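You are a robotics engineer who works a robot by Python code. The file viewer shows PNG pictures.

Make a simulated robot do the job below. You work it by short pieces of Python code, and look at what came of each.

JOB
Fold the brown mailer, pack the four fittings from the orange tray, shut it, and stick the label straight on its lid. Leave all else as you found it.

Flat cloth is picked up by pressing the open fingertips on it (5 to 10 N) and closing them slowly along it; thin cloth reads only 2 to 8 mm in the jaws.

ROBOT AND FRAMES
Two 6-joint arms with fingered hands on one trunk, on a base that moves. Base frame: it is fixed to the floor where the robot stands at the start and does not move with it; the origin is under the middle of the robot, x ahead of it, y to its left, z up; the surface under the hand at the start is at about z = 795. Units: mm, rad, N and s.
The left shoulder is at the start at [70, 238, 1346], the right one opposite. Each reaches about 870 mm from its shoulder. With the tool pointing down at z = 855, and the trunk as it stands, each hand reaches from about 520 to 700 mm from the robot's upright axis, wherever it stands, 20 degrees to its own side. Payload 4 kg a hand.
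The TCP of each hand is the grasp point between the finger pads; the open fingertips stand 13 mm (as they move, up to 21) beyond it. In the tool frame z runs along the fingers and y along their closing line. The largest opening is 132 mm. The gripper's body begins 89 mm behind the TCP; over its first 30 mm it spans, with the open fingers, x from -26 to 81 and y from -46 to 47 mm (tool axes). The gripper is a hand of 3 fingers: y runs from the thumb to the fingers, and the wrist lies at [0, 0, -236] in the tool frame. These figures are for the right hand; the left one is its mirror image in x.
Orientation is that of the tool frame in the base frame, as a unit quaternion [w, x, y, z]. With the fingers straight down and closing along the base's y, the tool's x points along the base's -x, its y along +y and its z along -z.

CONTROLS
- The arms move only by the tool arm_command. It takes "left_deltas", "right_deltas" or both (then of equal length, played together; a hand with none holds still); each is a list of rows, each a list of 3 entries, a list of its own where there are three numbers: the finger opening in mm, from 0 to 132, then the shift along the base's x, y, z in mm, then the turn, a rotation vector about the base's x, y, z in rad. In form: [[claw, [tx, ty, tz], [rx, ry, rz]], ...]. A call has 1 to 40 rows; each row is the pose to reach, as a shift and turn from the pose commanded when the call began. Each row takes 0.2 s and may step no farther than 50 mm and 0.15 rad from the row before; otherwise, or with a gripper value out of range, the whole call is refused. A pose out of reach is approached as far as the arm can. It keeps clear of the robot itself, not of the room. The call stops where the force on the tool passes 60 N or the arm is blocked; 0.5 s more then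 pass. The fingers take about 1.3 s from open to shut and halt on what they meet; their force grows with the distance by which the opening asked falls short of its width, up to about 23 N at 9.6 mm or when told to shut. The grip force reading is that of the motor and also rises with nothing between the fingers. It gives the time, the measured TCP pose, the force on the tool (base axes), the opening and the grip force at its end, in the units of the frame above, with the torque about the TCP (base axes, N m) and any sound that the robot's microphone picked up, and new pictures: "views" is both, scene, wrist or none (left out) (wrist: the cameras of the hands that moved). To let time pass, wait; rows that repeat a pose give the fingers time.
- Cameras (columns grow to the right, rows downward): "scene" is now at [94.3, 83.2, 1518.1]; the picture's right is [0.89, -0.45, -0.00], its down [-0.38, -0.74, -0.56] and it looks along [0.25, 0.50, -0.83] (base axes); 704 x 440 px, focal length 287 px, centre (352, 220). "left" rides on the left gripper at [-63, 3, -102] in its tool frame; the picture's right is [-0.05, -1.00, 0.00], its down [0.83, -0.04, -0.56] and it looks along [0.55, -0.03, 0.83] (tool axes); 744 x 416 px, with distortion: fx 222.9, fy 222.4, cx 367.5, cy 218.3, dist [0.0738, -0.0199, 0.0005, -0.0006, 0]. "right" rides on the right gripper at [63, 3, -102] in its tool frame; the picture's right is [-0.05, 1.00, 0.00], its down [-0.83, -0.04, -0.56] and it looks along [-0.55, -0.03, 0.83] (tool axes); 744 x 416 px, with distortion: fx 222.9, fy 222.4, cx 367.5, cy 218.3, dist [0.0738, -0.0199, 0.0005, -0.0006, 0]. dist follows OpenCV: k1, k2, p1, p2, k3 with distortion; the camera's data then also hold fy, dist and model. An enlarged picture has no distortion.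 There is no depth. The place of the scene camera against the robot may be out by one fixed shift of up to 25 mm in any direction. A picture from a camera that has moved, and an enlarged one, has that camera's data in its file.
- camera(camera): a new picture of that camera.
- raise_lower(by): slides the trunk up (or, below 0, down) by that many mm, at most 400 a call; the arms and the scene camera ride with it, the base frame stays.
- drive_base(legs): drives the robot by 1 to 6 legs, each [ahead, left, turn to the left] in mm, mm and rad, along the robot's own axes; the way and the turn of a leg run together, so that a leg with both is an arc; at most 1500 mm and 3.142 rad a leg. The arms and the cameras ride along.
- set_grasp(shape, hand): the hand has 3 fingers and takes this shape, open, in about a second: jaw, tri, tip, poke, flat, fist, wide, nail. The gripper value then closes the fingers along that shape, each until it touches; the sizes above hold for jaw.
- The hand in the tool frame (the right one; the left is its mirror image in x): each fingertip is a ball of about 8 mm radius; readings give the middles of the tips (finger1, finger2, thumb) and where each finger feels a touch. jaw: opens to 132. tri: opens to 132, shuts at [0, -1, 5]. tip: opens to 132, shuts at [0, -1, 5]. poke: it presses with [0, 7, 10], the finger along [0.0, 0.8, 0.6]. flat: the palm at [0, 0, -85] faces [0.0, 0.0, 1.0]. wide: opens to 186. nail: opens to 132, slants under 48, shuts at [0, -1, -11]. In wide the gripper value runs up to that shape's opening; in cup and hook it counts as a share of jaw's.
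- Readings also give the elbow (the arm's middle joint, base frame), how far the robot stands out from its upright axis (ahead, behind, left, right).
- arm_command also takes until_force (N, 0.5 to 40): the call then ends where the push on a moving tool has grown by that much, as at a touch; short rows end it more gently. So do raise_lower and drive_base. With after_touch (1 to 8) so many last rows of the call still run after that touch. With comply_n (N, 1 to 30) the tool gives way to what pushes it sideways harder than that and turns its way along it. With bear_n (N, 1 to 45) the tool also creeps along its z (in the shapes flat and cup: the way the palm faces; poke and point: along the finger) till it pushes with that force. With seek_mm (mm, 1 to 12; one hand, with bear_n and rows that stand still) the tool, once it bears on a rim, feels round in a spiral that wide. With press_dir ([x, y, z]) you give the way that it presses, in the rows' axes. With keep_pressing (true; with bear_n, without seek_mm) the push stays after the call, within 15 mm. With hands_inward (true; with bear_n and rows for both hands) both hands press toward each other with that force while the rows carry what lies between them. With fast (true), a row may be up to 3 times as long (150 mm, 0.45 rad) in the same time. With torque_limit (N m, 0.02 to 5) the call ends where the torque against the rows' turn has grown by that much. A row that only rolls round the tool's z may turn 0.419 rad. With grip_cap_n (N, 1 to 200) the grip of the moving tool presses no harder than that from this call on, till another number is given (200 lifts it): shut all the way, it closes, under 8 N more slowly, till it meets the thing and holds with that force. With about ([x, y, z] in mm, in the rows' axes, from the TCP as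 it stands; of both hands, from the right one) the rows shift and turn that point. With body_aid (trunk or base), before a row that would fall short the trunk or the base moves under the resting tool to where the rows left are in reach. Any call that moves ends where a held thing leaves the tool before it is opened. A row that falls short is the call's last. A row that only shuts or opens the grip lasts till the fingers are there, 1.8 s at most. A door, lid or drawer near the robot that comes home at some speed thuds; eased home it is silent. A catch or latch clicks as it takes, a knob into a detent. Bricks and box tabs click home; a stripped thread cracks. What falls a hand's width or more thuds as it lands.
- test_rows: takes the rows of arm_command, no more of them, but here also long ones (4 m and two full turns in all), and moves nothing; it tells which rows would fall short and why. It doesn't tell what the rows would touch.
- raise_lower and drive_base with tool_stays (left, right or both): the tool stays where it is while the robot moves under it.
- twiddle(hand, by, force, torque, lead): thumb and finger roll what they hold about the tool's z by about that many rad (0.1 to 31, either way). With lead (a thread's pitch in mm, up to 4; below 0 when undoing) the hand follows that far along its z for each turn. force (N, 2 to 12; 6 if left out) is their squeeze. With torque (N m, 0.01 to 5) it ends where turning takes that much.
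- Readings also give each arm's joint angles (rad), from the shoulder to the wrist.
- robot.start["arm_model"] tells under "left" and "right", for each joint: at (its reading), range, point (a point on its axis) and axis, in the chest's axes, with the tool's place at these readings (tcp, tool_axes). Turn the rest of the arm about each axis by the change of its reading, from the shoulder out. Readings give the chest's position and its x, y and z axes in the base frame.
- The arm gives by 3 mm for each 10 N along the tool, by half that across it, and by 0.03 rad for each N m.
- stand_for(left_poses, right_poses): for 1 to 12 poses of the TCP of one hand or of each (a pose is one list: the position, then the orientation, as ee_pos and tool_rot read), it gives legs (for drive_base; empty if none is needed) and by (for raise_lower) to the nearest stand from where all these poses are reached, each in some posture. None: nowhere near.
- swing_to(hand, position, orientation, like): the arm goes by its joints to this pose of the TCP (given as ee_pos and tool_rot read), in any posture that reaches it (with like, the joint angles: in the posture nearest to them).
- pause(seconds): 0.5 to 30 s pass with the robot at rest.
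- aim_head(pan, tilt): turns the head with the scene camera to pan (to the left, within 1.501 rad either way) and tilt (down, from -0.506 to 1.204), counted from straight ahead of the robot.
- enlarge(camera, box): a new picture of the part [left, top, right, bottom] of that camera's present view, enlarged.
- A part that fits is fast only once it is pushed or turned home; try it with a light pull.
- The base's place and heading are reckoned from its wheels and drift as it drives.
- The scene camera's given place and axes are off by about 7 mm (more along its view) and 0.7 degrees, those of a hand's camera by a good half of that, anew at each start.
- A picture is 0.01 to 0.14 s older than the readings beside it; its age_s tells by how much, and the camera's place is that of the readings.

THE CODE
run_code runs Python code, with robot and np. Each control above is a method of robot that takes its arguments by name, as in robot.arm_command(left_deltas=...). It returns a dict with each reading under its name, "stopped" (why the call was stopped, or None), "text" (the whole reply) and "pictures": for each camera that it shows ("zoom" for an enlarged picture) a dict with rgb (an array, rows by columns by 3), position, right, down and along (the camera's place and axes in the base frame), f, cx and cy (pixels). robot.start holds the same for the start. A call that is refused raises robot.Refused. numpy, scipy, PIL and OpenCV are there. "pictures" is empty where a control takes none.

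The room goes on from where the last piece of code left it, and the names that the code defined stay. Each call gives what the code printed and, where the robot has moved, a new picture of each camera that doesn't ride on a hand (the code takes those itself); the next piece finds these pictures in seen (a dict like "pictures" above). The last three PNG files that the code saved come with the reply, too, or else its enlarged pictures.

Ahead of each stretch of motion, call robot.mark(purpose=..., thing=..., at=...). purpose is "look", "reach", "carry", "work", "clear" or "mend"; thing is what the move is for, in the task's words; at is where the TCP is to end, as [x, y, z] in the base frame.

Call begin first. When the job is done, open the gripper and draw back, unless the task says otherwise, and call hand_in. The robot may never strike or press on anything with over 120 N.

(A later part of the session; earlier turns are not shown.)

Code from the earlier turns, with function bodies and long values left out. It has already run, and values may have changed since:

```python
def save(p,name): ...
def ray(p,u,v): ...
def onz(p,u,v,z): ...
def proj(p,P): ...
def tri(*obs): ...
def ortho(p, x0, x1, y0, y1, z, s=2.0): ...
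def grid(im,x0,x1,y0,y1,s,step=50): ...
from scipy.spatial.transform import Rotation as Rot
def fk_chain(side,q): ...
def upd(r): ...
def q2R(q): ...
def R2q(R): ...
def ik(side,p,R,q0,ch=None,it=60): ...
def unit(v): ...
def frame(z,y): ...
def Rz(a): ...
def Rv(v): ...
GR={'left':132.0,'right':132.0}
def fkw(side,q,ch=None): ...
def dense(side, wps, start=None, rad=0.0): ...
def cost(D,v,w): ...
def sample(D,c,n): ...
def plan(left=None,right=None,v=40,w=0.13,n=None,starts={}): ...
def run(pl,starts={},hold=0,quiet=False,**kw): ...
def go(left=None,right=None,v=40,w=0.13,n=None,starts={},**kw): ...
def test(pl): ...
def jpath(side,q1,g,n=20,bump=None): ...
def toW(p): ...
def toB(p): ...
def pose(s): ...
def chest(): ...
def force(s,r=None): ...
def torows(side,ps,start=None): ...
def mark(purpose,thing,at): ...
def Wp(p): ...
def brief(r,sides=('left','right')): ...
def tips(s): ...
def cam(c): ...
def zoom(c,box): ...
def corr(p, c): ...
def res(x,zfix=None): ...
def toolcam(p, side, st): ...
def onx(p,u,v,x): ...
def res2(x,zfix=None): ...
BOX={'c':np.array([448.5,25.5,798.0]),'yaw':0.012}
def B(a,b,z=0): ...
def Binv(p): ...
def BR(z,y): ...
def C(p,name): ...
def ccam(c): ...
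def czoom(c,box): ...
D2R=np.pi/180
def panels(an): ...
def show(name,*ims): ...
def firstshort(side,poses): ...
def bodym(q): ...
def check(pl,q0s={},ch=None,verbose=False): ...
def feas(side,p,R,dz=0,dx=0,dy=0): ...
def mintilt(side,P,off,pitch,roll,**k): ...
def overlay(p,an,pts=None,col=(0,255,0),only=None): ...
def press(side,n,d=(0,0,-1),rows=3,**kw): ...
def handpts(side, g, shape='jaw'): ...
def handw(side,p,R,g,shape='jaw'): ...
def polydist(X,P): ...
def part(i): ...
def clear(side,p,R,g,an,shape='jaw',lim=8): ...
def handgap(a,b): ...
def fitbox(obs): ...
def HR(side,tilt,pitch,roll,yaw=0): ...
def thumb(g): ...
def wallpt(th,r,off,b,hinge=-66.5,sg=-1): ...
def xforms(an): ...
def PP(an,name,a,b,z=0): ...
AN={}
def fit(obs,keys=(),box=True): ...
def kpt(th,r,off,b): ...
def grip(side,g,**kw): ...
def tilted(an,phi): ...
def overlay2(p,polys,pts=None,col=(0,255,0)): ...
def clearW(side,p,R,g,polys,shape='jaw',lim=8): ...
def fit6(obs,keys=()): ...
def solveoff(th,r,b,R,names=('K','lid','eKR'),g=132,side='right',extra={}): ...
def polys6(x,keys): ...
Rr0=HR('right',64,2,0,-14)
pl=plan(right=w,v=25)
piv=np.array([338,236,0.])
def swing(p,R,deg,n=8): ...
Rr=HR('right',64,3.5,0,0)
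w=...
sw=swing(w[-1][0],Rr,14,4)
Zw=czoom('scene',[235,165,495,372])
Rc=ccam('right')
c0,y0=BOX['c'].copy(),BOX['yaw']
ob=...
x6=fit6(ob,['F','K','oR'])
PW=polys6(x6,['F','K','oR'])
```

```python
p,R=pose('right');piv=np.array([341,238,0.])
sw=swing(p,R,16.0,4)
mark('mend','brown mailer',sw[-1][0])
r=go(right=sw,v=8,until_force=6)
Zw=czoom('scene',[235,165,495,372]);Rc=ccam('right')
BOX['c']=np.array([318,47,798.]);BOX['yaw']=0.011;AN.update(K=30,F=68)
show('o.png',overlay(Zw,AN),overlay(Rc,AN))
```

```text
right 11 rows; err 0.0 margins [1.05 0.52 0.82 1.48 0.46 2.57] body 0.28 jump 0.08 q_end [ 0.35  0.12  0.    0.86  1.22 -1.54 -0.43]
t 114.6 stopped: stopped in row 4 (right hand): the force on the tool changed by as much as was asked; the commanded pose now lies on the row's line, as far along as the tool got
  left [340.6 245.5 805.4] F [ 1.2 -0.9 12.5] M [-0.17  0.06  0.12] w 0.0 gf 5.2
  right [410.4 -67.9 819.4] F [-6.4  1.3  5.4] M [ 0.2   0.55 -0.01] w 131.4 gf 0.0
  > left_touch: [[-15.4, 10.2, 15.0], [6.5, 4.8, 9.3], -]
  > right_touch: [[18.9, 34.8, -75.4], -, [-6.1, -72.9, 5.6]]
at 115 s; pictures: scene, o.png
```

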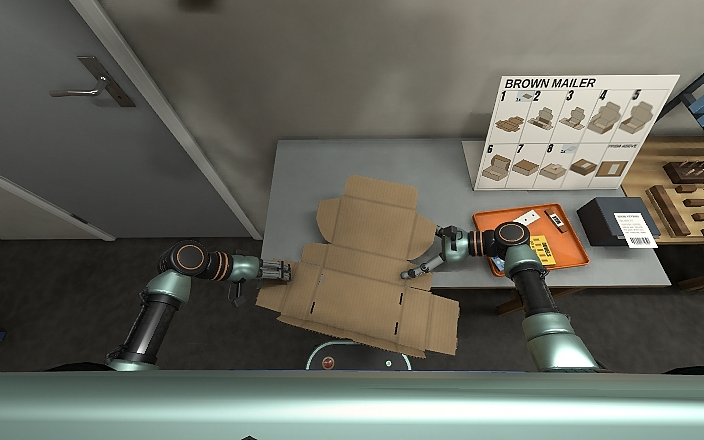

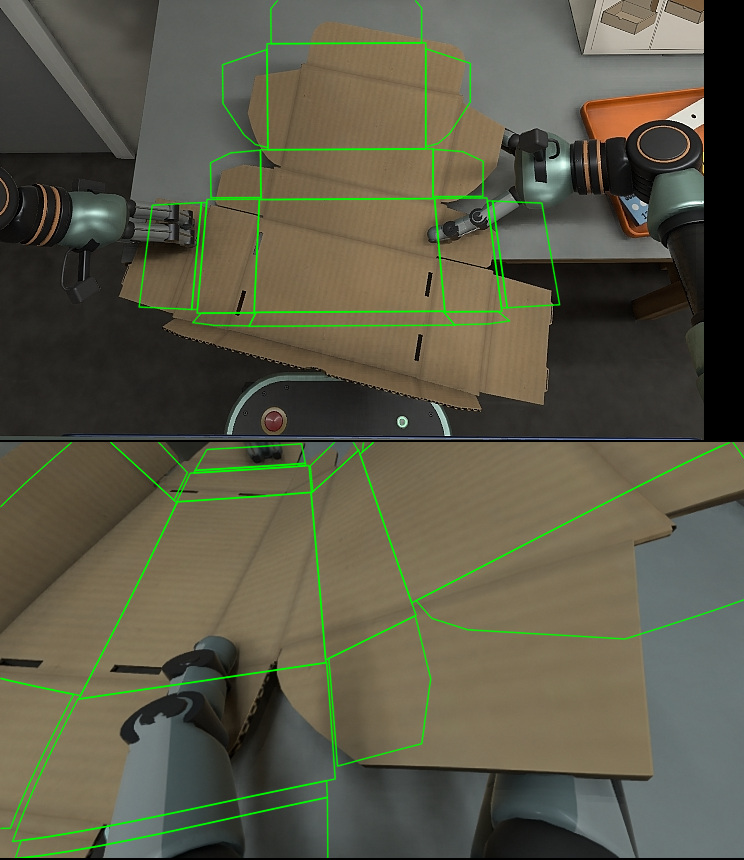

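```python
BOX['c']=np.array([273,60,798.]);BOX['yaw']=-0.22
ob=[(Zw,429.5,284,'base',35,-100.5),(Zw,419,347,'base',-35,-100.5),(Zw,241.5,302,'base',-35,100.5),(Zw,551,290,'iR',60,-237),(Zw,544,405,'iR',-60,-237),(Zw,120,296,'iL',-60,237),(Zw,164,326,'eFL',-112,166),(Zw,481,410,'eFR',-112,-166),
(Rc,652,335,'dR',231,-150),(Rc,366,325,'dR',184,-150),(Zw,301,64,'lid',256,96)]
fit(ob,['F','K'])
print('side panel back corner',B(67,-108),B(67,-171))
def lidframe(K,gam,tl):
    s=np.array([np.cos(K*D2R),0,np.sin(K*D2R)]);n=np.array([-s[2],0,s[0]]);b=np.array([0,1.,0])
    z=b*np.cos(gam*D2R)-s*np.sin(gam*D2R);y=-n
    z2=z*np.cos(tl*D2R)+y*np.sin(tl*D2R);y2=y*np.cos(tl*D2R)-z*np.sin(tl*D2R)
    return BR(z2,y2)
Kp=37;Rl=lidframe(Kp,6,14);ppin=kpt(Kp,98,0,-84)-Rl@[0,0,4.5]
p,R=pose('right')
Rmid=Rv(Rot.from_matrix(Rl@R.T).as_rotvec()*0.5)@R
w=[(p+Rz(BOX['yaw'])@[-10,-6,7],R,128),(kpt(Kp,92,18,-104),Rmid,95),(ppin,Rl,50)]
pl=plan(right=w,v=15,w=0.1);check(pl)
for q in pl['right']: print(q[0],clear('right',*q,dict(AN,K=37),lim=6))
print(clear('right',ppin,Rl,3,dict(AN,K=37),lim=12))
dy=0.011-BOX['yaw'];loc=Binv(ppin)
pend=np.array([338,45,798.])+Rz(0.011)@loc;print(pend,feas('right',pend,Rz(dy)@Rl),(pend+Rz(dy)@Rl@[0,0,-236]))
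```

```text
box [271.7   60.45 798.  ] -0.231 {'F': 67, 'K': 30, 'lid': -1, 'dR': 0, 'oL': 0} res [0.9 0.5 1.4 0.5 1.6 1.4 0.7 0.9 2.1 2.4 2.3]
side panel back corner [312.18 -60.02 798.  ] [ 297.75 -121.35  798.  ]
right 12 rows; err 0.0 margins [0.94 0.64 1.02 1.23 0.63 2.32] body 0.397 jump 0.09 q_end [-0.21  0.24  0.    1.49  1.63 -1.24  0.68]
[399.23 -71.5  826.45] {'K': (0.4, 'thtip'), 'eKR': (0.7, 'thtip')}
[398.4  -72.2  828.74] {'K': (5.5, 'thtip')}
[397.57 -72.89 831.02] {}
[396.74 -73.59 833.3 ] {'table': (3.8, 'f2tip')}
[395.91 -74.29 835.59] {'table': (2.2, 'f2tip')}
[395.08 -74.98 837.87] {'table': (1.3, 'f2tip')}
[394.44 -73.78 840.77] {'table': (1.9, 'f2tip')}
[393.97 -70.75 844.24] {'table': (4.1, 'f2tip')}
[393.5  -67.72 847.71] {}
[393.04 -64.69 851.18] {}
[392.57 -61.66 854.65] {}
[392.1  -58.63 858.12] {}
{'lid': (-0.8, 'f1tip'), 'dR': (2.3, 'f2tip')}
[483.44 -41.75 858.12] (np.True_, array([ 0.29,  0.15,  0.  ,  0.94,  1.47, -1.52,  0.57])) [ 470.7  -269.64  918.12]
at 115 s; pictures: none, as the robot has not moved
```

```python
w=[(p+Rz(BOX['yaw'])@[-11,-6,9],R,124),(kpt(Kp,92,10,-104),Rmid,88),(ppin,Rl,44)]
pl=plan(right=w,v=15,w=0.1);check(pl)
print([clear('right',*q,dict(AN,K=37),lim=5) for q in pl['right']])
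mark('mend','brown mailer lid',ppin)
r=run(pl)
AN['K']=37
Rc=ccam('right');show('o.png',overlay(czoom('scene',[235,165,495,372]),AN),overlay(Rc,AN))
```

```text
right 12 rows; err 0.0 margins [0.94 0.64 1.02 1.23 0.63 2.32] body 0.396 jump 0.09 q_end [-0.21  0.24  0.    1.49  1.63 -1.24  0.68]
[{'K': (0.3, 'thtip'), 'eKR': (0.8, 'thtip')}, {}, {}, {}, {}, {}, {}, {}, {}, {}, {}, {}]
t 118.2 stopped: None
  left [340.7 245.5 805.4] F [-1.   0.2 14.1] M [-0.18  0.06  0.03] w 0.0 gf 5.1
  right [392.  -59.1 856. ] F [ 0.6  0.3 -0.2] M [-0.02  0.01  0.02] w 42.5 gf 0.0
  > left_touch: [[-15.2, 9.7, 13.8], [7.3, 4.6, 9.6], -]
at 118 s; pictures: scene, o.png
```

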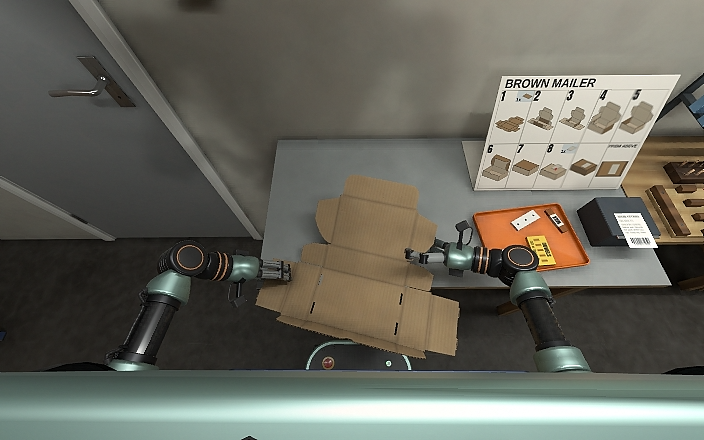

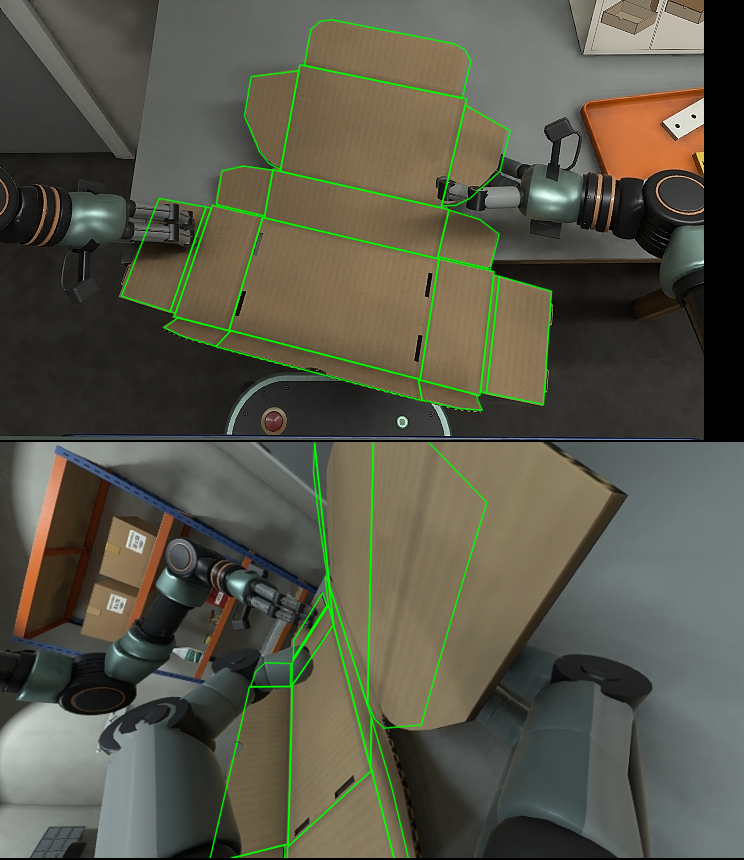

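```python
r=grip('right',0)
p,R=pose('right');p1=p+[0,0,12]
sw=[(a,b,0) for a,b,c in swing(p1,R,13.9,4)]
mark('mend','brown mailer',sw[-1][0])
r=go(right=[(p1,R,0)]+sw,v=8,until_force=6)
BOX['c']=piv+Rz(13.9*D2R)@(BOX['c']-piv);BOX['yaw']+=13.9*D2R;print(BOX)
Zw=czoom('scene',[235,165,495,372]);Rc=ccam('right');show('o.png',overlay(Zw,AN),overlay(Rc,AN))
```

```text
t 120.5 stopped: None
  right [391.8 -59.2 856.5] F [-0.5  0.9 -0.7] M [ 0.05 -0.03  0.06] w 0.0 gf 23.0
  > left_mean force: [-0.97, -0.13, 13.62]
  > left_touch: [[-15.3, 10.2, 15.7], [6.6, 6.4, 9.2], -]
  > right_mean force: [0.21, -0.04, -0.31]
  > right_touch: [[12.2, 0.0, -12.3], [-12.1, -0.4, -11.7], [1.7, -5.4, -4.0]]
right 11 rows; err 0.0 margins [0.93 0.56 0.98 1.24 0.49 2.31] body 0.319 jump 0.06 q_end [ 0.18  0.16  0.    1.12  1.47 -1.52  0.62]
t 124.5 stopped: None
  left [342.2 245.8 805.1] F [ 1.8 -1.8 13.2] M [-0.19  0.03  0.05] w 0.0 gf 5.7
  right [461.4 -37.6 868.5] F [-3.   2.7 -0.7] M [0.14 0.07 0.06] w 0.0 gf 23.6
  > left_touch: [[-16.4, 10.7, 16.1], [6.5, 4.6, 8.7], -]
  > right_touch: [[12.0, -0.3, -11.1], [-11.5, -1.0, -11.5], [-4.3, -4.2, -4.7]]
{'c': array([316.38,  49.01, 798.  ]), 'yaw': 0.011480745847820661}
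at 125 s; pictures: scene, o.png
```

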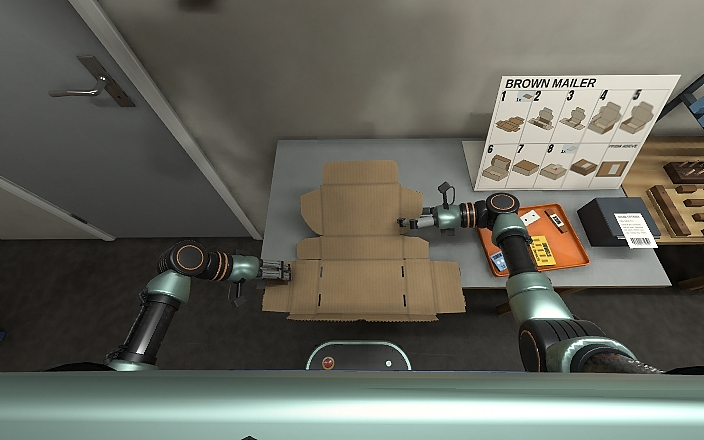

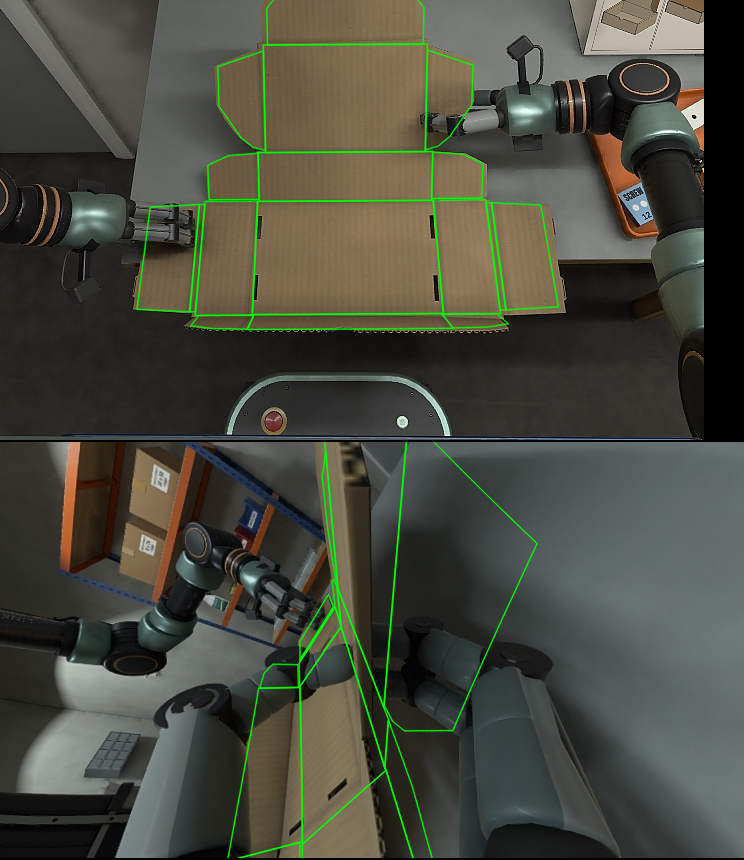

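```python
pL,RL_=pose('left');p,R=pose('right')
mark('mend','brown mailer',p+[20,0,-12])
r=go(left=[(pL+[0,0,32],RL_,0)],right=[(p+[0,0,-7],R,0)],v=16)
BOX['c'][0]+=20
RLh=HR('left',40,4,90);pLh=B(27,45,11)
r=go(left=[(pLh+[0,30,28],RLh,0),(pLh+[0,0,14],RLh,0)],right=[(p+[21,0,-8],R,0),(p+[21,0,-12],R,0)],v=25)
Zw=czoom('scene',[265,170,465,340]);show('o.png',overlay(Zw,AN))
```

```text
left 2 rows; err 0.0 margins [0.81 0.82 0.65 1.73 0.7  1.41] body 0.581 jump 0.05 q_end [-0.34  0.45  0.    1.86  1.13 -1.31 -1.54]
right 2 rows; err 0.0 margins [1.34 0.56 1.06 1.4  0.49 2.38] body 0.314 jump 0.03 q_end [ 0.19  0.15  0.    1.09  1.46 -1.52  0.6 ]
t 126.2 stopped: None
  left [341.2 245.9 831. ] F [-1.   1.1  0.7] M [ 0.03 -0.03  0.01] w 0.0 gf 14.8
  right [461.8 -36.8 861.9] F [ 0.8 -0.3 -1. ] M [0.13 0.07 0.01] w 0.0 gf 22.8
  > right_touch: [[12.1, -0.1, -11.3], [-11.9, -0.6, -10.9], [0.0, -4.8, -4.4]]
left 7 rows; err 0.0 margins [0.84 0.26 0.64 1.83 0.45 1.38] body 0.015 jump 0.09 q_end [-0.22 -0.15  0.    1.8   0.56 -1.54 -1.62]
right 7 rows; err 0.0 margins [1.34 0.55 0.94 1.4  0.48 2.4 ] body 0.306 jump 0.02 q_end [ 0.27  0.15  0.    0.97  1.45 -1.52  0.56]
t 128.4 stopped: None
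  left [359.4  94.7 823.3] F [0.  0.5 0.3] M [ 0.06 -0.01  0.03] w 0.0 gf 19.5
  right [481.9 -39.4 857.4] F [-1.  -0.3  0.3] M [0.15 0.02 0.03] w 0.0 gf 22.9
  > right_touch: [[12.0, 0.0, -10.9], [-10.8, 0.0, -10.4], [-0.5, -4.7, -4.6]]
at 129 s; pictures: scene, o.png
```

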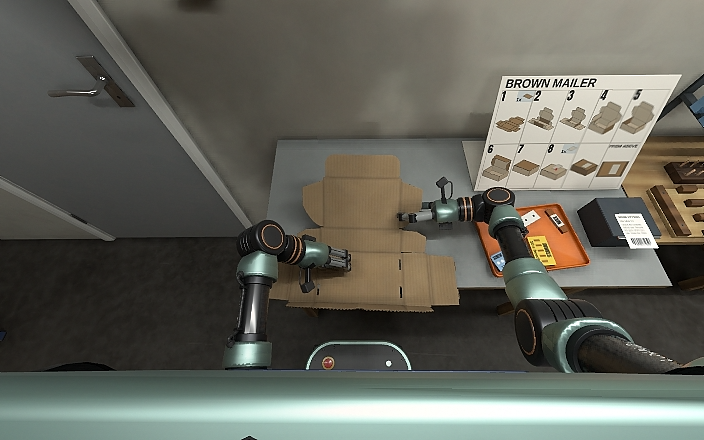

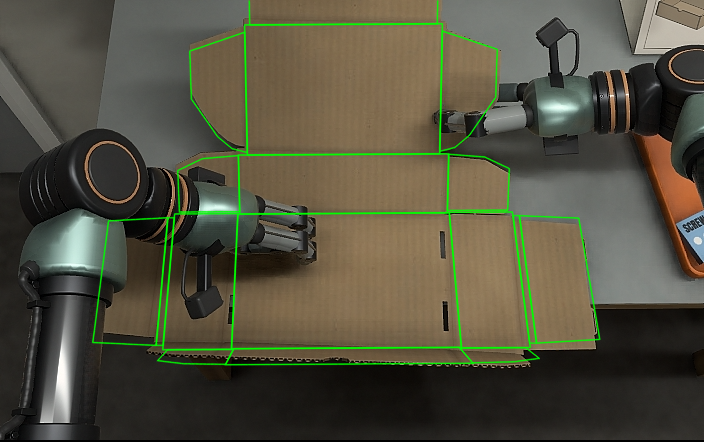

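```python
mark('clear','brown mailer lid',pose('right')[0])
r=grip('right',50)
mark('work','brown mailer base',pLh)
r=run(plan(left=[(pLh+[0,0,-6],RLh,0)],v=4),until_force=4)
r=press('left',27,rows=5,keep_pressing=True)
AN['K']=33
Zw=czoom('scene',[265,170,465,340]);Rc=ccam('right');Lc=ccam('left');show('o.png',overlay(Zw,AN),overlay(Rc,AN),overlay(Lc,AN))
```

```text
t 130.3 stopped: None
  right [481.8 -39.7 857.2] F [-0.1 -1.1  0.2] M [ 0.02 -0.04 -0.01] w 50.1 gf 0.1
  > left_mean force: [-0.05, -0.16, -0.08]
  > right_mean force: [-0.09, -0.04, -0.29]
t 132.3 stopped: stopped in row 6 (left hand): the force on the tool changed by as much as was asked; the commanded pose now lies on the row's line, as far along as the tool got
  left [365.3  92.9 807.9] F [-0.4  0.7  1.1] M [ 0.01 -0.01  0.02] w 0.0 gf 5.0
  right [482.3 -39.7 857.2] F [-0.3 -0.3  0.1] M [-0.   -0.02  0.  ] w 50.0 gf 0.0
t 133.6 stopped: None
  left [365.2  94.2 805.5] F [-2.   4.9 26.8] M [-0.35  0.29 -0.11] w 0.0 gf 5.7
  right [481.6 -39.1 857.9] F [-0.   0.3 -0.4] M [ 0.01 -0.02 -0.01] w 50.0 gf 0.1
  > left_mean force: [-1.94, 3.11, 18.57]
  > left_touch: [[-14.3, 5.9, 13.7], [7.0, 4.1, 9.5], -]
  > right_mean force: [-0.2, -0.01, -0.05]
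at 134 s; pictures: scene, o.png
```

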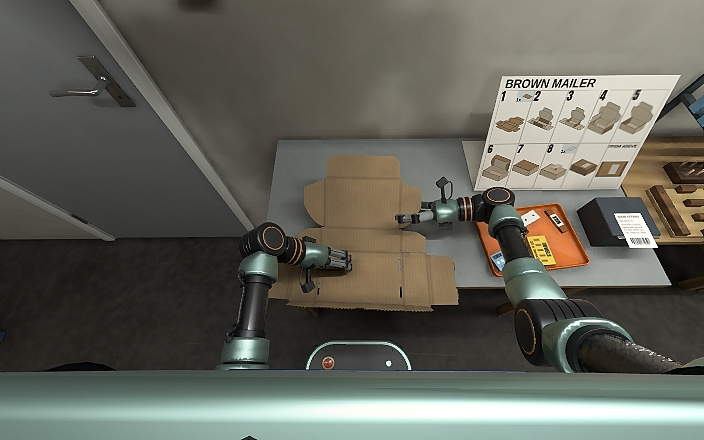

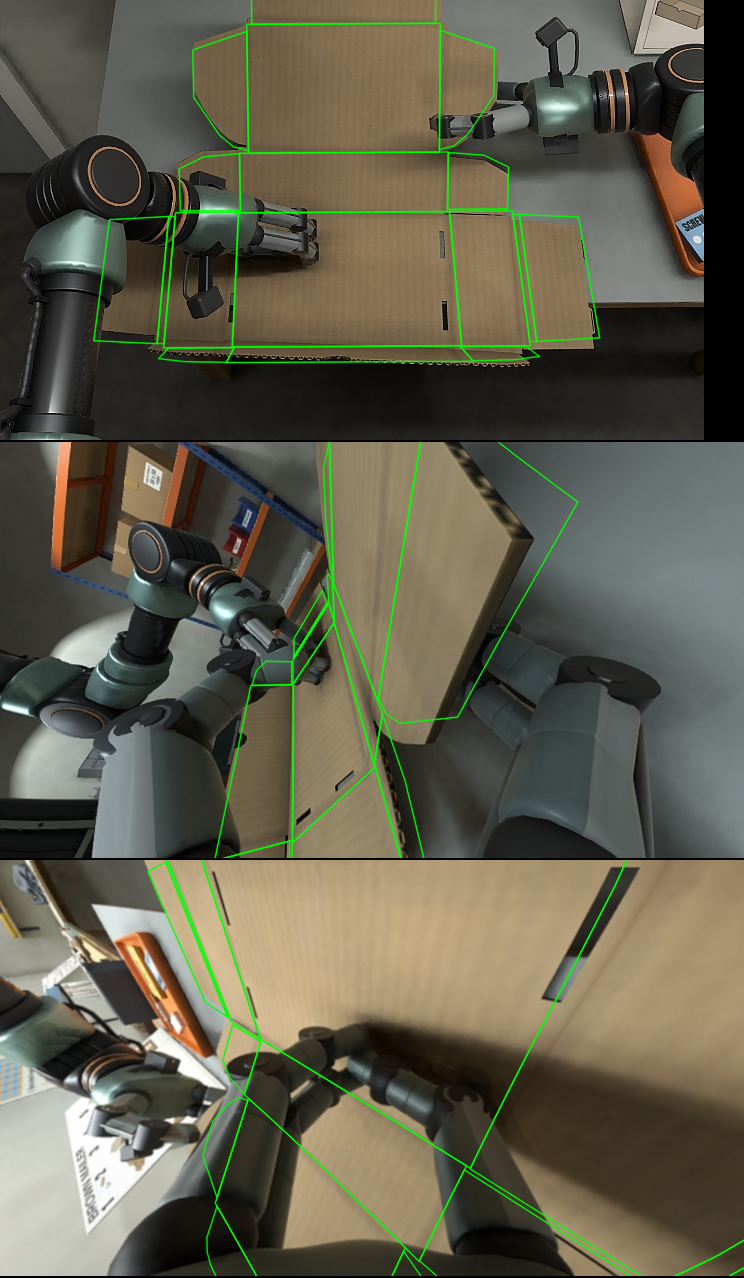

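```python
ob=[(Zw,442,244,'base',35,-100.5),(Zw,444.5,316,'base',-35,-100.5),(Zw,232,307,'base',-35,100.5),(Zw,594,348,'iR',-60,-237),(Zw,579,223,'iR',60,-237),(Zw,148,349,'eFL',-112,166),(Zw,529,364,'eFR',-112,-166),
(Rc,533,96,'dR',231,-150),(Rc,428,301,'dR',184,-150),(Zw,194,42,'dL',231,150),(Zw,496,51,'dR',231,-150),(Zw,508,214,'eKR',69,-166),(Rc,345,339,'base',35,-100.5),(Lc,551,138,'base',-21.5,100.5)]
fit(ob,['F','K','dR'])
p,R=pose('right');pL,RL_=pose('left')
Rf=HR('right',44,20,0,0);bF=-52;GF=70
out=p-R[:,2]*85
t0=wallpt(56,56,12,bF)
w=[(out,R,50),(B(40,-185,95),HR('right',58,-10,0,0),60),(t0-Rf@thumb(GF)+[0,-25,45],Rf,GF),(t0-Rf@thumb(GF),Rf,GF)]
pl=plan(right=w,v=35);check(pl)
for q in pl['right']: print(q[0],clear('right',*q,AN,lim=8),handgap((pL,RL_,0),q))
arc=[(t,55-(t-70)*12/105) for t in(68,85,100,115,130,145,160,172)]
fw=[(wallpt(t,r_,9.5,bF)-Rf@thumb(GF),Rf,GF) for t,r_ in arc]
for (t,r_),q in zip(arc,fw): print(t,clear('right',*q,dict(AN,F=t),lim=5),{k:v for k,v in clear('left',pL,RL_,0,dict(AN,F=t),lim=6).items() if 'F' in k},handgap((pL,RL_,0),q))
```

```text
box [337.05  53.97 798.  ] -0.029 {'F': 67, 'K': 34, 'lid': -1, 'dR': 4, 'oL': 0} res [0.3 1.  1.9 1.3 2.8 1.5 1.1 1.1 1.9 2.7 3.2 2.3 2.8 1.6]
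right 15 rows; err 0.0 margins [0.47 0.25 0.27 1.29 0.37 2.43] body 0.005 jump 0.19 q_end [-0.67 -0.16  0.    2.13  0.7  -1.29 -0.37]
[480.   -71.29 866.95] {} 158.3
[ 478.36 -103.51  876.  ] {'dR': (4.9, 'f1tip')} 187.6
[ 469.7  -121.63  881.75] {} 201.3
[ 452.89 -123.43  883.68] {} 197.4
[ 436.09 -125.22  885.61] {} 195.6
[ 419.29 -127.02  887.54] {} 196.0
[ 402.49 -128.82  889.47] {} 198.5
[ 385.68 -130.61  891.4 ] {} 201.6
[ 367.94 -128.18  893.28] {} 198.3
[ 345.56 -104.85  894.94] {} 174.8
[323.17 -81.53 896.59] {} 153.3
[300.79 -58.2  898.25] {} 132.7
[278.41 -34.88 899.9 ] {} 116.5
[268.02 -15.33 884.97] {} 97.2
[268.02   0.94 855.67] {} 74.4
68 {'F': (-0.7, 'thtip')} {} 71.9
85 {'F': (-0.7, 'thtip')} {} 69.7
100 {'F': (-0.6, 'thtip')} {'F': (4.3, 'cam'), 'eFL': (5.7, 'cam')} 68.8
115 {'F': (-0.5, 'thtip')} {} 68.8
130 {'F': (-0.3, 'thtip')} {} 66.7
145 {'F': (-0.1, 'thtip')} {} 65.2
160 {'F': (0.2, 'thtip')} {} 63.7
172 {'F': (0.4, 'thtip')} {} 62.2
at 134 s; pictures: none, as the robot has not moved
```

```python
Rf=HR('right',46,20,0,0)
w=[(out-R[:,2]*6,R,54),(B(40,-190,95),HR('right',58,-10,0,0),60),(t0-Rf@thumb(GF)+[0,-25,45],Rf,GF),(t0-Rf@thumb(GF),Rf,GF)]
mark('reach','brown mailer front wall',w[-1][0])
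r=go(right=w,v=35)
fw=[(wallpt(t,r_,9.5,bF)-Rf@thumb(GF),Rf,GF) for t,r_ in arc]
mark('work','brown mailer front wall',fw[-1][0])
r=go(right=fw[:6],v=12)
r=go(right=fw[6:],v=5,until_force=10,hold=2)
AN['F']=170
print(Binv(tips('right')[2]))
Zw=czoom('scene',[265,170,465,340]);Rc=ccam('right');Lc=ccam('left');show('o.png',overlay(Zw,AN),overlay(Rc,AN),overlay(Lc,AN))
```

```text
right 15 rows; err 0.0 margins [0.48 0.28 0.29 1.28 0.37 2.43] body 0.043 jump 0.19 q_end [-0.66 -0.12  0.    2.11  0.77 -1.28 -0.37]
t 137.7 stopped: None
  left [365.2  94.4 805.3] F [-0.3  4.5 26.6] M [-0.35  0.28 -0.08] w 0.0 gf 5.6
  right [268.9   0.4 855.9] F [-0.1 -0.2 -0.4] M [-0.02 -0.01  0.01] w 69.6 gf 0.1
  > left_touch: [[-15.0, 6.1, 13.4], [7.0, 4.8, 9.0], -]
right 7 rows; err 0.0 margins [0.53 0.28 0.4  2.1  0.66 2.66] body 0.042 jump 0.05 q_end [-0.41 -0.09  0.    1.95  0.76 -1.32 -0.28]
t 139.4 stopped: None
  left [365.2  94.4 805.4] F [-0.5  3.5 25.2] M [-0.33  0.27 -0.06] w 0.0 gf 5.0
  right [340.3   0.2 851.6] F [-4.9 -1.5  6.6] M [0.01 0.43 0.13] w 69.7 gf 0.1
  > left_touch: [[-14.5, 7.4, 13.8], -, -]
  > right_touch: [-, -, [-4.9, -47.9, 11.3]]
right 5 rows; err 0.0 margins [0.75 0.32 0.57 2.09 0.68 2.7 ] body 0.077 jump 0.02 q_end [-0.38 -0.07  0.    1.87  0.78 -1.28 -0.31]
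t 140.5 stopped: stopped in row 3 (right hand): the force on the tool changed by as much as was asked; the commanded pose now lies on the row's line, as far along as the tool got
  left [365.3  94.6 805.2] F [ 1.5  4.4 27.2] M [-0.34  0.3  -0.09] w 0.0 gf 5.0
  right [341.5  -2.5 851.7] F [-6.1  0.2  5.2] M [ 0.04  0.37 -0.01] w 69.6 gf 0.1
  > left_touch: [[-15.3, 7.4, 13.3], [6.8, 5.4, 9.0], -]
  > right_touch: [-, -, [-5.6, -46.7, 9.7]]
[-36.44 -53.07  38.19]
at 140 s; pictures: scene, o.png
```

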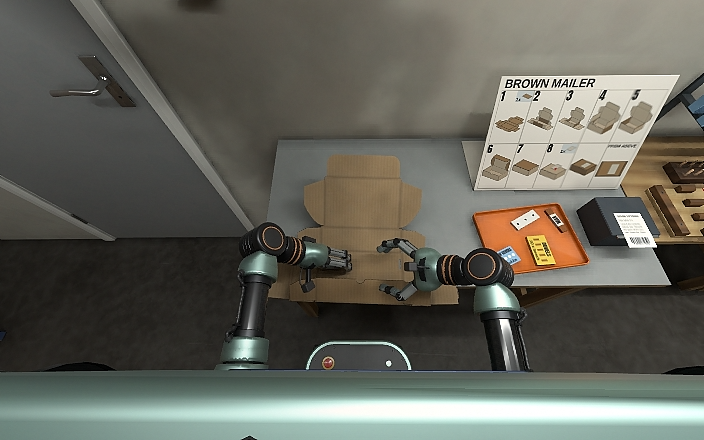

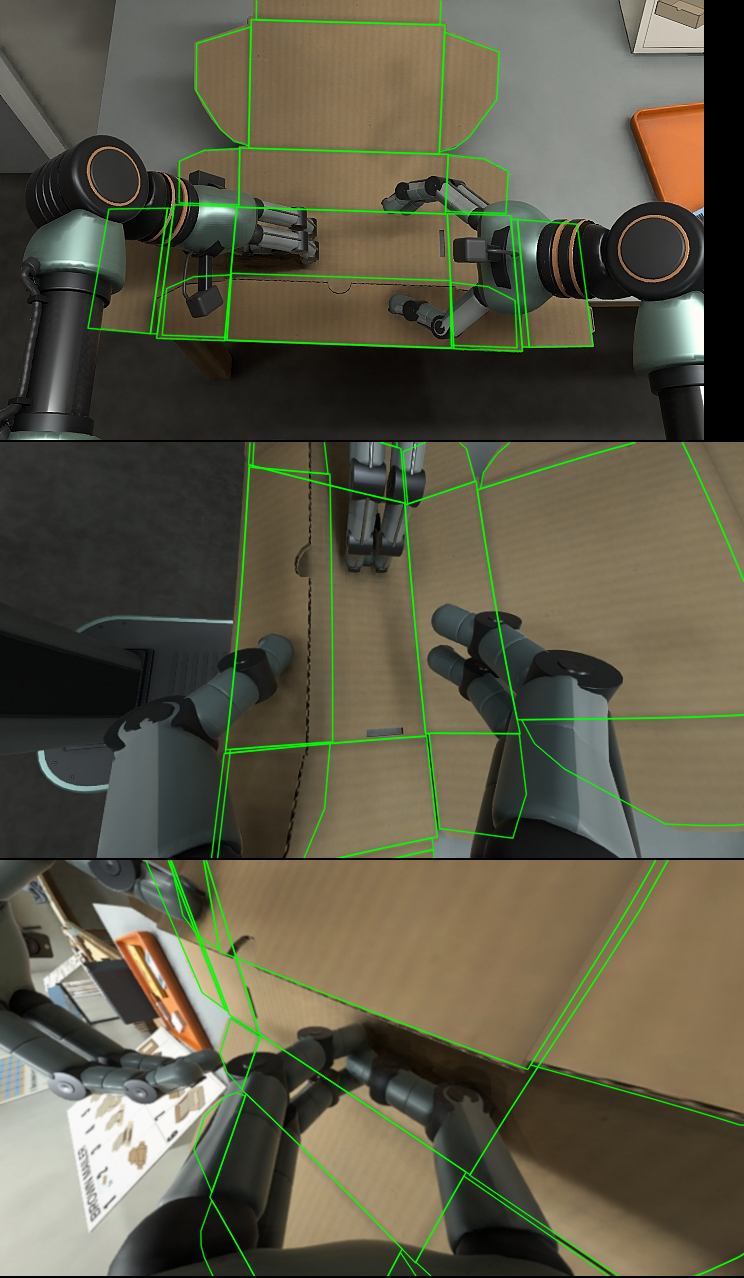

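```python
r=upd(robot.pause(seconds=6));brief(r)
bw=[(wallpt(t,r_,12,bF)-Rf@thumb(GF),Rf,GF) for t,r_ in((135,52),(115,54),(95,56),(75,58),(62,62))]
last=B(-95,-85,100)-Rf@thumb(GF)
mark('clear','brown mailer front wall',last)
r=go(right=bw+[(last,Rf,GF)],v=22)
AN['F']=69
Zw=czoom('scene',[265,170,465,340]);show('o.png',overlay(Zw,AN),overlay(ccam('right'),AN))
```

```text
t 146.5 stopped: None
  left [365.2  94.5 805.2] F [ 1.1  4.2 26.6] M [-0.33  0.22 -0.06] w 0.0 gf 5.2
  right [340.6  -2.4 850.4] F [-7.   0.8  4.9] M [0.03 0.38 0.04] w 69.6 gf 0.1
  > left_mean force: [0.13, 4.21, 26.85]
  > left_touch: [[-15.1, 7.1, 12.6], [7.3, 5.1, 8.5], -]
  > right_mean force: [-6.99, -1.17, 4.65]
  > right_touch: [-, -, [-5.1, -45.8, 10.1]]
right 7 rows; err 0.0 margins [0.5  0.28 0.22 1.99 0.65 2.66] body 0.04 jump 0.08 q_end [-0.63  0.09  0.    2.3   0.87 -1.33 -0.12]
t 148.4 stopped: None
  left [365.3  94.6 805.1] F [-0.4  3.6 28.1] M [-0.36  0.28 -0.06] w 0.0 gf 5.3
  right [283.6 -32.7 917.2] F [ 0.   0.  -0.1] M [ 0.01  0.01 -0.02] w 69.6 gf 0.0
  > left_touch: [[-14.9, 6.8, 13.1], [6.6, 4.1, 9.7], -]
at 148 s; pictures: scene, o.png
```

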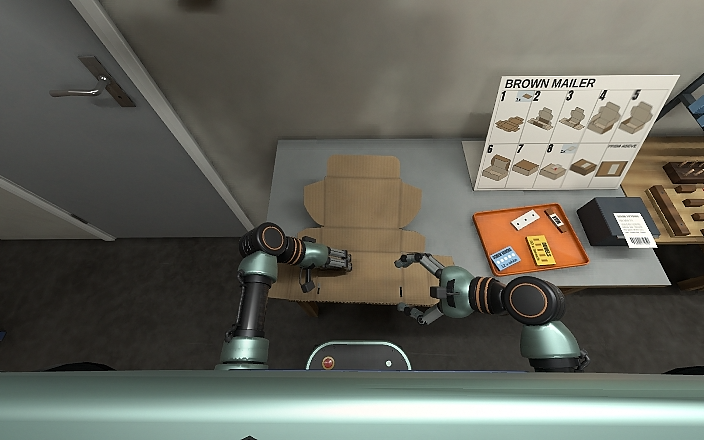

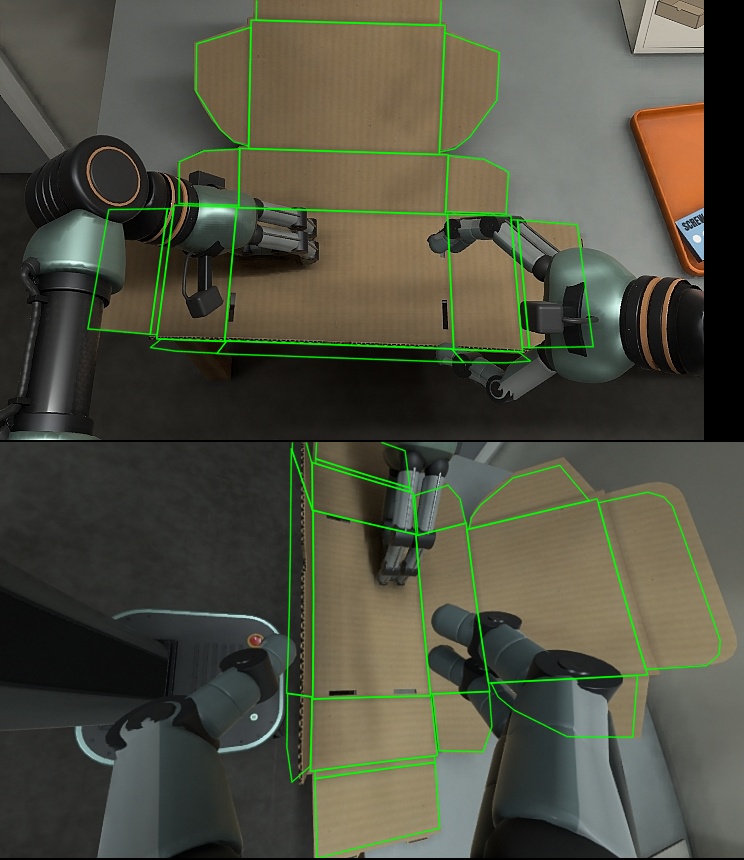

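```python
Zf=czoom('scene',[280,280,440,325]);Rc=ccam('right');Lc=ccam('left')
AN['F']=79;AN['K']=38
show('o.png',overlay(Zf,AN),overlay(Rc,AN),overlay(Lc,AN),czoom('right',[230,0,420,416])['rgb'])
```

```text
at 148 s; pictures: o.png
```

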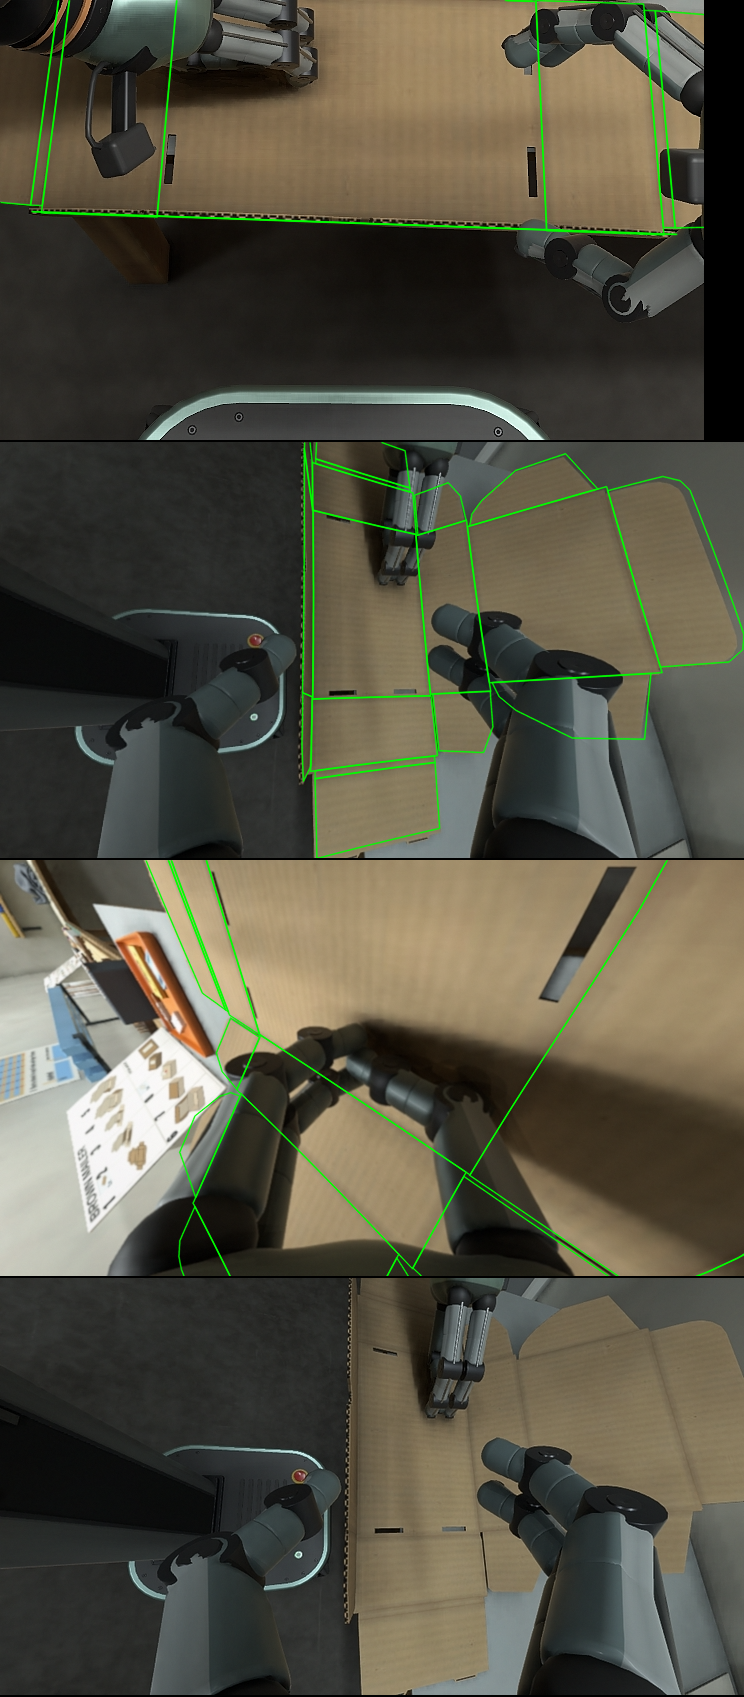

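```python
AN.update(F=79,K=37)
def finger(g): return np.array([0,g/2+8,5.])
def Kmin(p,R,g,side='right',names=('K','lid','eKR','dR'),lo=30):
    for K in range(lo,100):
        c=clear(side,p,R,g,dict(AN,K=K),lim=50)
        if all(c.get(n,(9,))[0]>=0 for n in names): return K
def cpose(tb,g,tilt,pitch,yaw):
    R=HR('right',tilt,pitch,0,yaw);return (B(*tb)-R@thumb(g),R,g)
pL,RL_=pose('left')
cl=[cpose((-10,-185,45),132,62,0,-6),cpose((0,-150,20),132,62,2,-8),cpose((0,-72,14),132,60,3,-8),cpose((0,-72,13),110,58,10,-9),cpose((0,-72,13),88,57,15,-10),cpose((0,-72,12),68,56,19,-10)]
for q in cl:
    f=Binv(q[0]+q[1]@finger(q[2]));print(f,'Kmin',Kmin(*q),Kmin(*q,names=('K','lid')),feas('right',*q[:2])[0],clear('right',*q,dict(AN,K=Kmin(*q) or 90),lim=5),handgap((pL,RL_,0),q))
```

```text
[ 138.12 -168.81   44.67] Kmin 30 30 True {} 200.1
[ 147.39 -128.66   24.87] Kmin 33 30 True {'dR': (0.4, 'f1mid')} 163.8
[147.28 -50.69  21.45] Kmin None 51 True {'base': (4.8, 'thtip'), 'eKR': (-3.3, 'body'), 'dR': (-8.0, 'cam')} 87.0
[123.5  -51.84  34.69] Kmin None 67 True {'base': (3.9, 'thtip'), 'eKR': (4.2, 'body'), 'dR': (-5.0, 'cam')} 87.1
[ 99.88 -53.79  39.81] Kmin None 81 True {'base': (4.0, 'thtip'), 'dR': (-7.5, 'body')} 83.7
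[ 79.17 -57.45  39.3 ] Kmin 30 30 True {'base': (3.0, 'thtip')} 76.0
at 148 s; pictures: none, as the robot has not moved
```

```python
def Kmin2(p,R,g,side='right'):
    # lowest K with the fingers behind wall and lid
    X,r_=handw(side,p,R,g);Xb=Binv(X)[:36];r_=r_[:36]
    for K in range(30,110):
        n=np.array([np.sin(K*D2R),0,-np.cos(K*D2R)]);d=(Xb-[66.5,0,0])@n-r_-1.5
        m=np.abs(Xb[:,1])<104
        if not m.any() or d[m].min()>=0: return K
for yaw,tb in((0,-86),(-4,-90)):
  cl=[cpose((0,-150,20),132,62,2,yaw),cpose((0,tb-8,14),132,61,3,yaw),cpose((0,tb-4,13),110,60,9,yaw),cpose((0,tb,13),88,59,14,yaw),cpose((0,tb,12),70,58,18,yaw),cpose((-4,tb,12),68,58,18,yaw)]
  for q in cl:
    f=Binv(q[0]+q[1]@finger(q[2]));K=Kmin2(*q);print(f,'K',K,feas('right',*q[:2])[0],clear('right',*q,dict(AN,K=max(K,37)),lim=5))
```

```text
[ 148.92 -149.38   24.87] K 30 True {}
[148.81 -93.39  21.46] K 33 True {'base': (4.8, 'thtip'), 'dR': (-10.9, 'f1mid')}
[125.49 -89.39  32.52] K 50 True {'base': (3.9, 'thtip'), 'lid': (1.5, 'f1mid'), 'eKR': (0.3, 'f2prox'), 'dR': (-10.1, 'f1mid')}
[101.97 -85.4   38.05] K 70 True {'base': (3.9, 'thtip'), 'K': (3.1, 'f1mid'), 'lid': (1.3, 'f1mid'), 'eKR': (-4.3, 'f2prox'), 'dR': (-9.9, 'f1prox')}
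[ 82.86 -85.41  38.53] K 86 True {'base': (3.0, 'thtip'), 'K': (0.5, 'f1tip'), 'lid': (1.4, 'f1mid'), 'eKR': (-4.1, 'f2prox'), 'dR': (-8.1, 'f1prox')}
[ 76.95 -85.41  37.91] K 93 True {'base': (3.0, 'thtip'), 'K': (0.5, 'f1tip'), 'lid': (3.4, 'f1mid'), 'eKR': (-3.4, 'f2prox'), 'dR': (-4.9, 'f1prox')}
[ 148.51 -139.     24.87] K 30 True {}
[148.41 -87.01  21.46] K 34 True {'base': (4.8, 'thtip'), 'lid': (4.2, 'f1mid'), 'dR': (-10.4, 'f1prox')}
[125.14 -84.64  32.52] K 52 True {'base': (3.9, 'thtip'), 'lid': (1.3, 'f1mid'), 'eKR': (2.3, 'f2prox'), 'dR': (-11.5, 'f1prox')}
[101.68 -82.29  38.05] K 72 True {'base': (3.9, 'thtip'), 'lid': (3.0, 'f1mid'), 'eKR': (-1.0, 'f2prox'), 'dR': (-9.8, 'f1prox')}
[ 82.61 -83.63  38.53] K 87 True {'base': (3.0, 'thtip'), 'K': (0.7, 'f1tip'), 'lid': (2.9, 'f1mid'), 'eKR': (-1.5, 'f2prox'), 'dR': (-5.7, 'f1prox')}
[ 76.72 -83.76  37.91] K 94 True {'base': (3.0, 'thtip'), 'K': (0.7, 'f1tip'), 'lid': (4.9, 'f1mid'), 'eKR': (-0.6, 'f2prox'), 'dR': (-2.5, 'f1prox')}
at 148 s; pictures: none, as the robot has not moved
```

```python
mark('reach','brown mailer back wall',cpose((0,-88,13),76,58,17,-3)[0])
r=upd(robot.set_grasp(shape='wide',hand='right'));GR['right']=186;print(r['right_fingertips'],r['right_grip_width'])
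p,R=pose('right')
ap=[cpose((-35,-170,92),150,56,8,-3),cpose((-5,-185,40),132,62,1,-3),cpose((0,-155,20),132,62,2,-3),cpose((0,-98,15),132,61,4,-3)]
pl=plan(right=ap,v=30);check(pl)
print([clear('right',*q,AN,lim=4) for q in pl['right']])
```

```text
[[12.3, 99.8, -10.8], [-12.5, 99.7, -11.2], [-0.2, -100.4, -12.8]] 184.3
right 10 rows; err 0.0 margins [0.63 0.55 0.31 1.43 0.45 2.69] body 0.309 jump 0.19 q_end [ 0.02  0.15  0.    1.32  1.22 -1.49 -0.28]
[{}, {}, {}, {}, {}, {}, {}, {}, {'dR': (-0.3, 'f1mid')}, {'lid': (3.5, 'f1mid'), 'dR': (-10.5, 'f1mid')}]
at 149 s; pictures: scene
```

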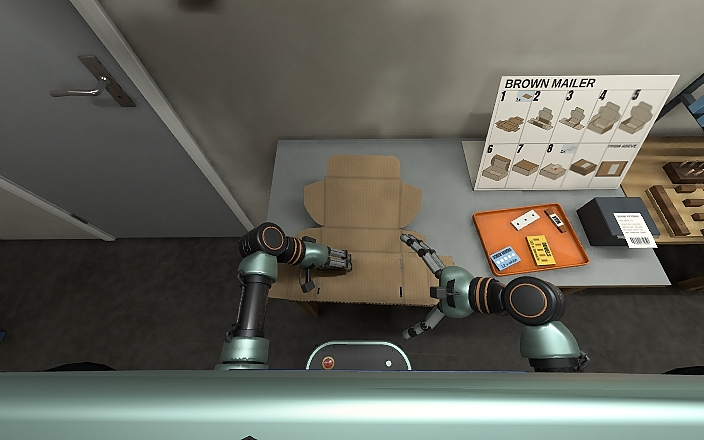

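```python
def thumb(g): return np.array([0,-g/2-9,4.3]) if g<=132 else np.array([0,-75-(g-132)*25.4/54,4.3-(g-132)*17.1/54])
def finger(g): return np.array([0,g/2+8,5.]) if g<=132 else np.array([0,74+(g-132)*25.8/54,5-(g-132)*16/54])
ap=[cpose((-35,-170,92),170,56,8,-3),cpose((-5,-190,40),165,62,1,-3),cpose((0,-155,20),165,62,1,-3),cpose((0,-96,15),160,61,2,-3)]
r=go(right=ap,v=30)
cl=[cpose((0,-94,14),132,61,4,-3),cpose((0,-91,14),110,60,9,-3),cpose((0,-89,14),90,59,14,-3)]
mark('work','brown mailer back wall',cl[-1][0])
r=go(right=cl,n=8,hold=2)
AN['K']=75
print(Binv(tips('right')))
Zw=czoom('scene',[265,170,465,340]);Rc=ccam('right');Lc=ccam('left');show('o.png',overlay(Zw,AN),overlay(Rc,AN),overlay(Lc,AN))
```

```text
right 10 rows; err 0.0 margins [0.64 0.52 0.32 1.46 0.44 2.69] body 0.278 jump 0.21 q_end [ 0.09  0.12  0.    1.23  1.19 -1.49 -0.28]
t 151.8 stopped: None
  left [365.4  94.6 805.1] F [-1.6  4.7 27.6] M [-0.31  0.26 -0.09] w 0.0 gf 4.7
  right [423.5 -34.7 813.6] F [-0.5 -1.6 -1.3] M [ 0.14  0.04 -0.08] w 159.9 gf 0.0
  > left_touch: [[-15.2, 7.2, 12.7], [7.7, 4.5, 9.5], -]
  > right_touch: [[19.1, 46.0, -71.0], -, -]
right 8 rows; err 0.0 margins [1.02 0.52 0.99 1.65 0.51 2.62] body 0.283 jump 0.04 q_end [-0.13  0.14  0.    1.53  1.21 -1.39 -0.38]
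t 154.3 stopped: None
  left [365.3  94.5 805.1] F [-1.4  4.8 27.9] M [-0.33  0.27 -0.09] w 0.0 gf 4.8
  right [384.6 -37.4 826. ] F [ 1.5 -3.2 -3.2] M [ 0.29  0.18 -0.11] w 92.1 gf 0.1
  > left_mean force: [-2.77, 4.64, 27.36]
  > left_touch: [[-14.2, 7.0, 12.3], [6.9, 4.9, 10.2], -]
  > right_mean force: [0.84, -1.99, -4.34]
  > right_touch: [[18.5, 50.1, -60.2], -, -]
[[104.81 -78.02  49.83]
 [104.33 -89.83  27.45]
 [ -1.57 -88.84  12.8 ]]
at 154 s; pictures: scene, o.png
```

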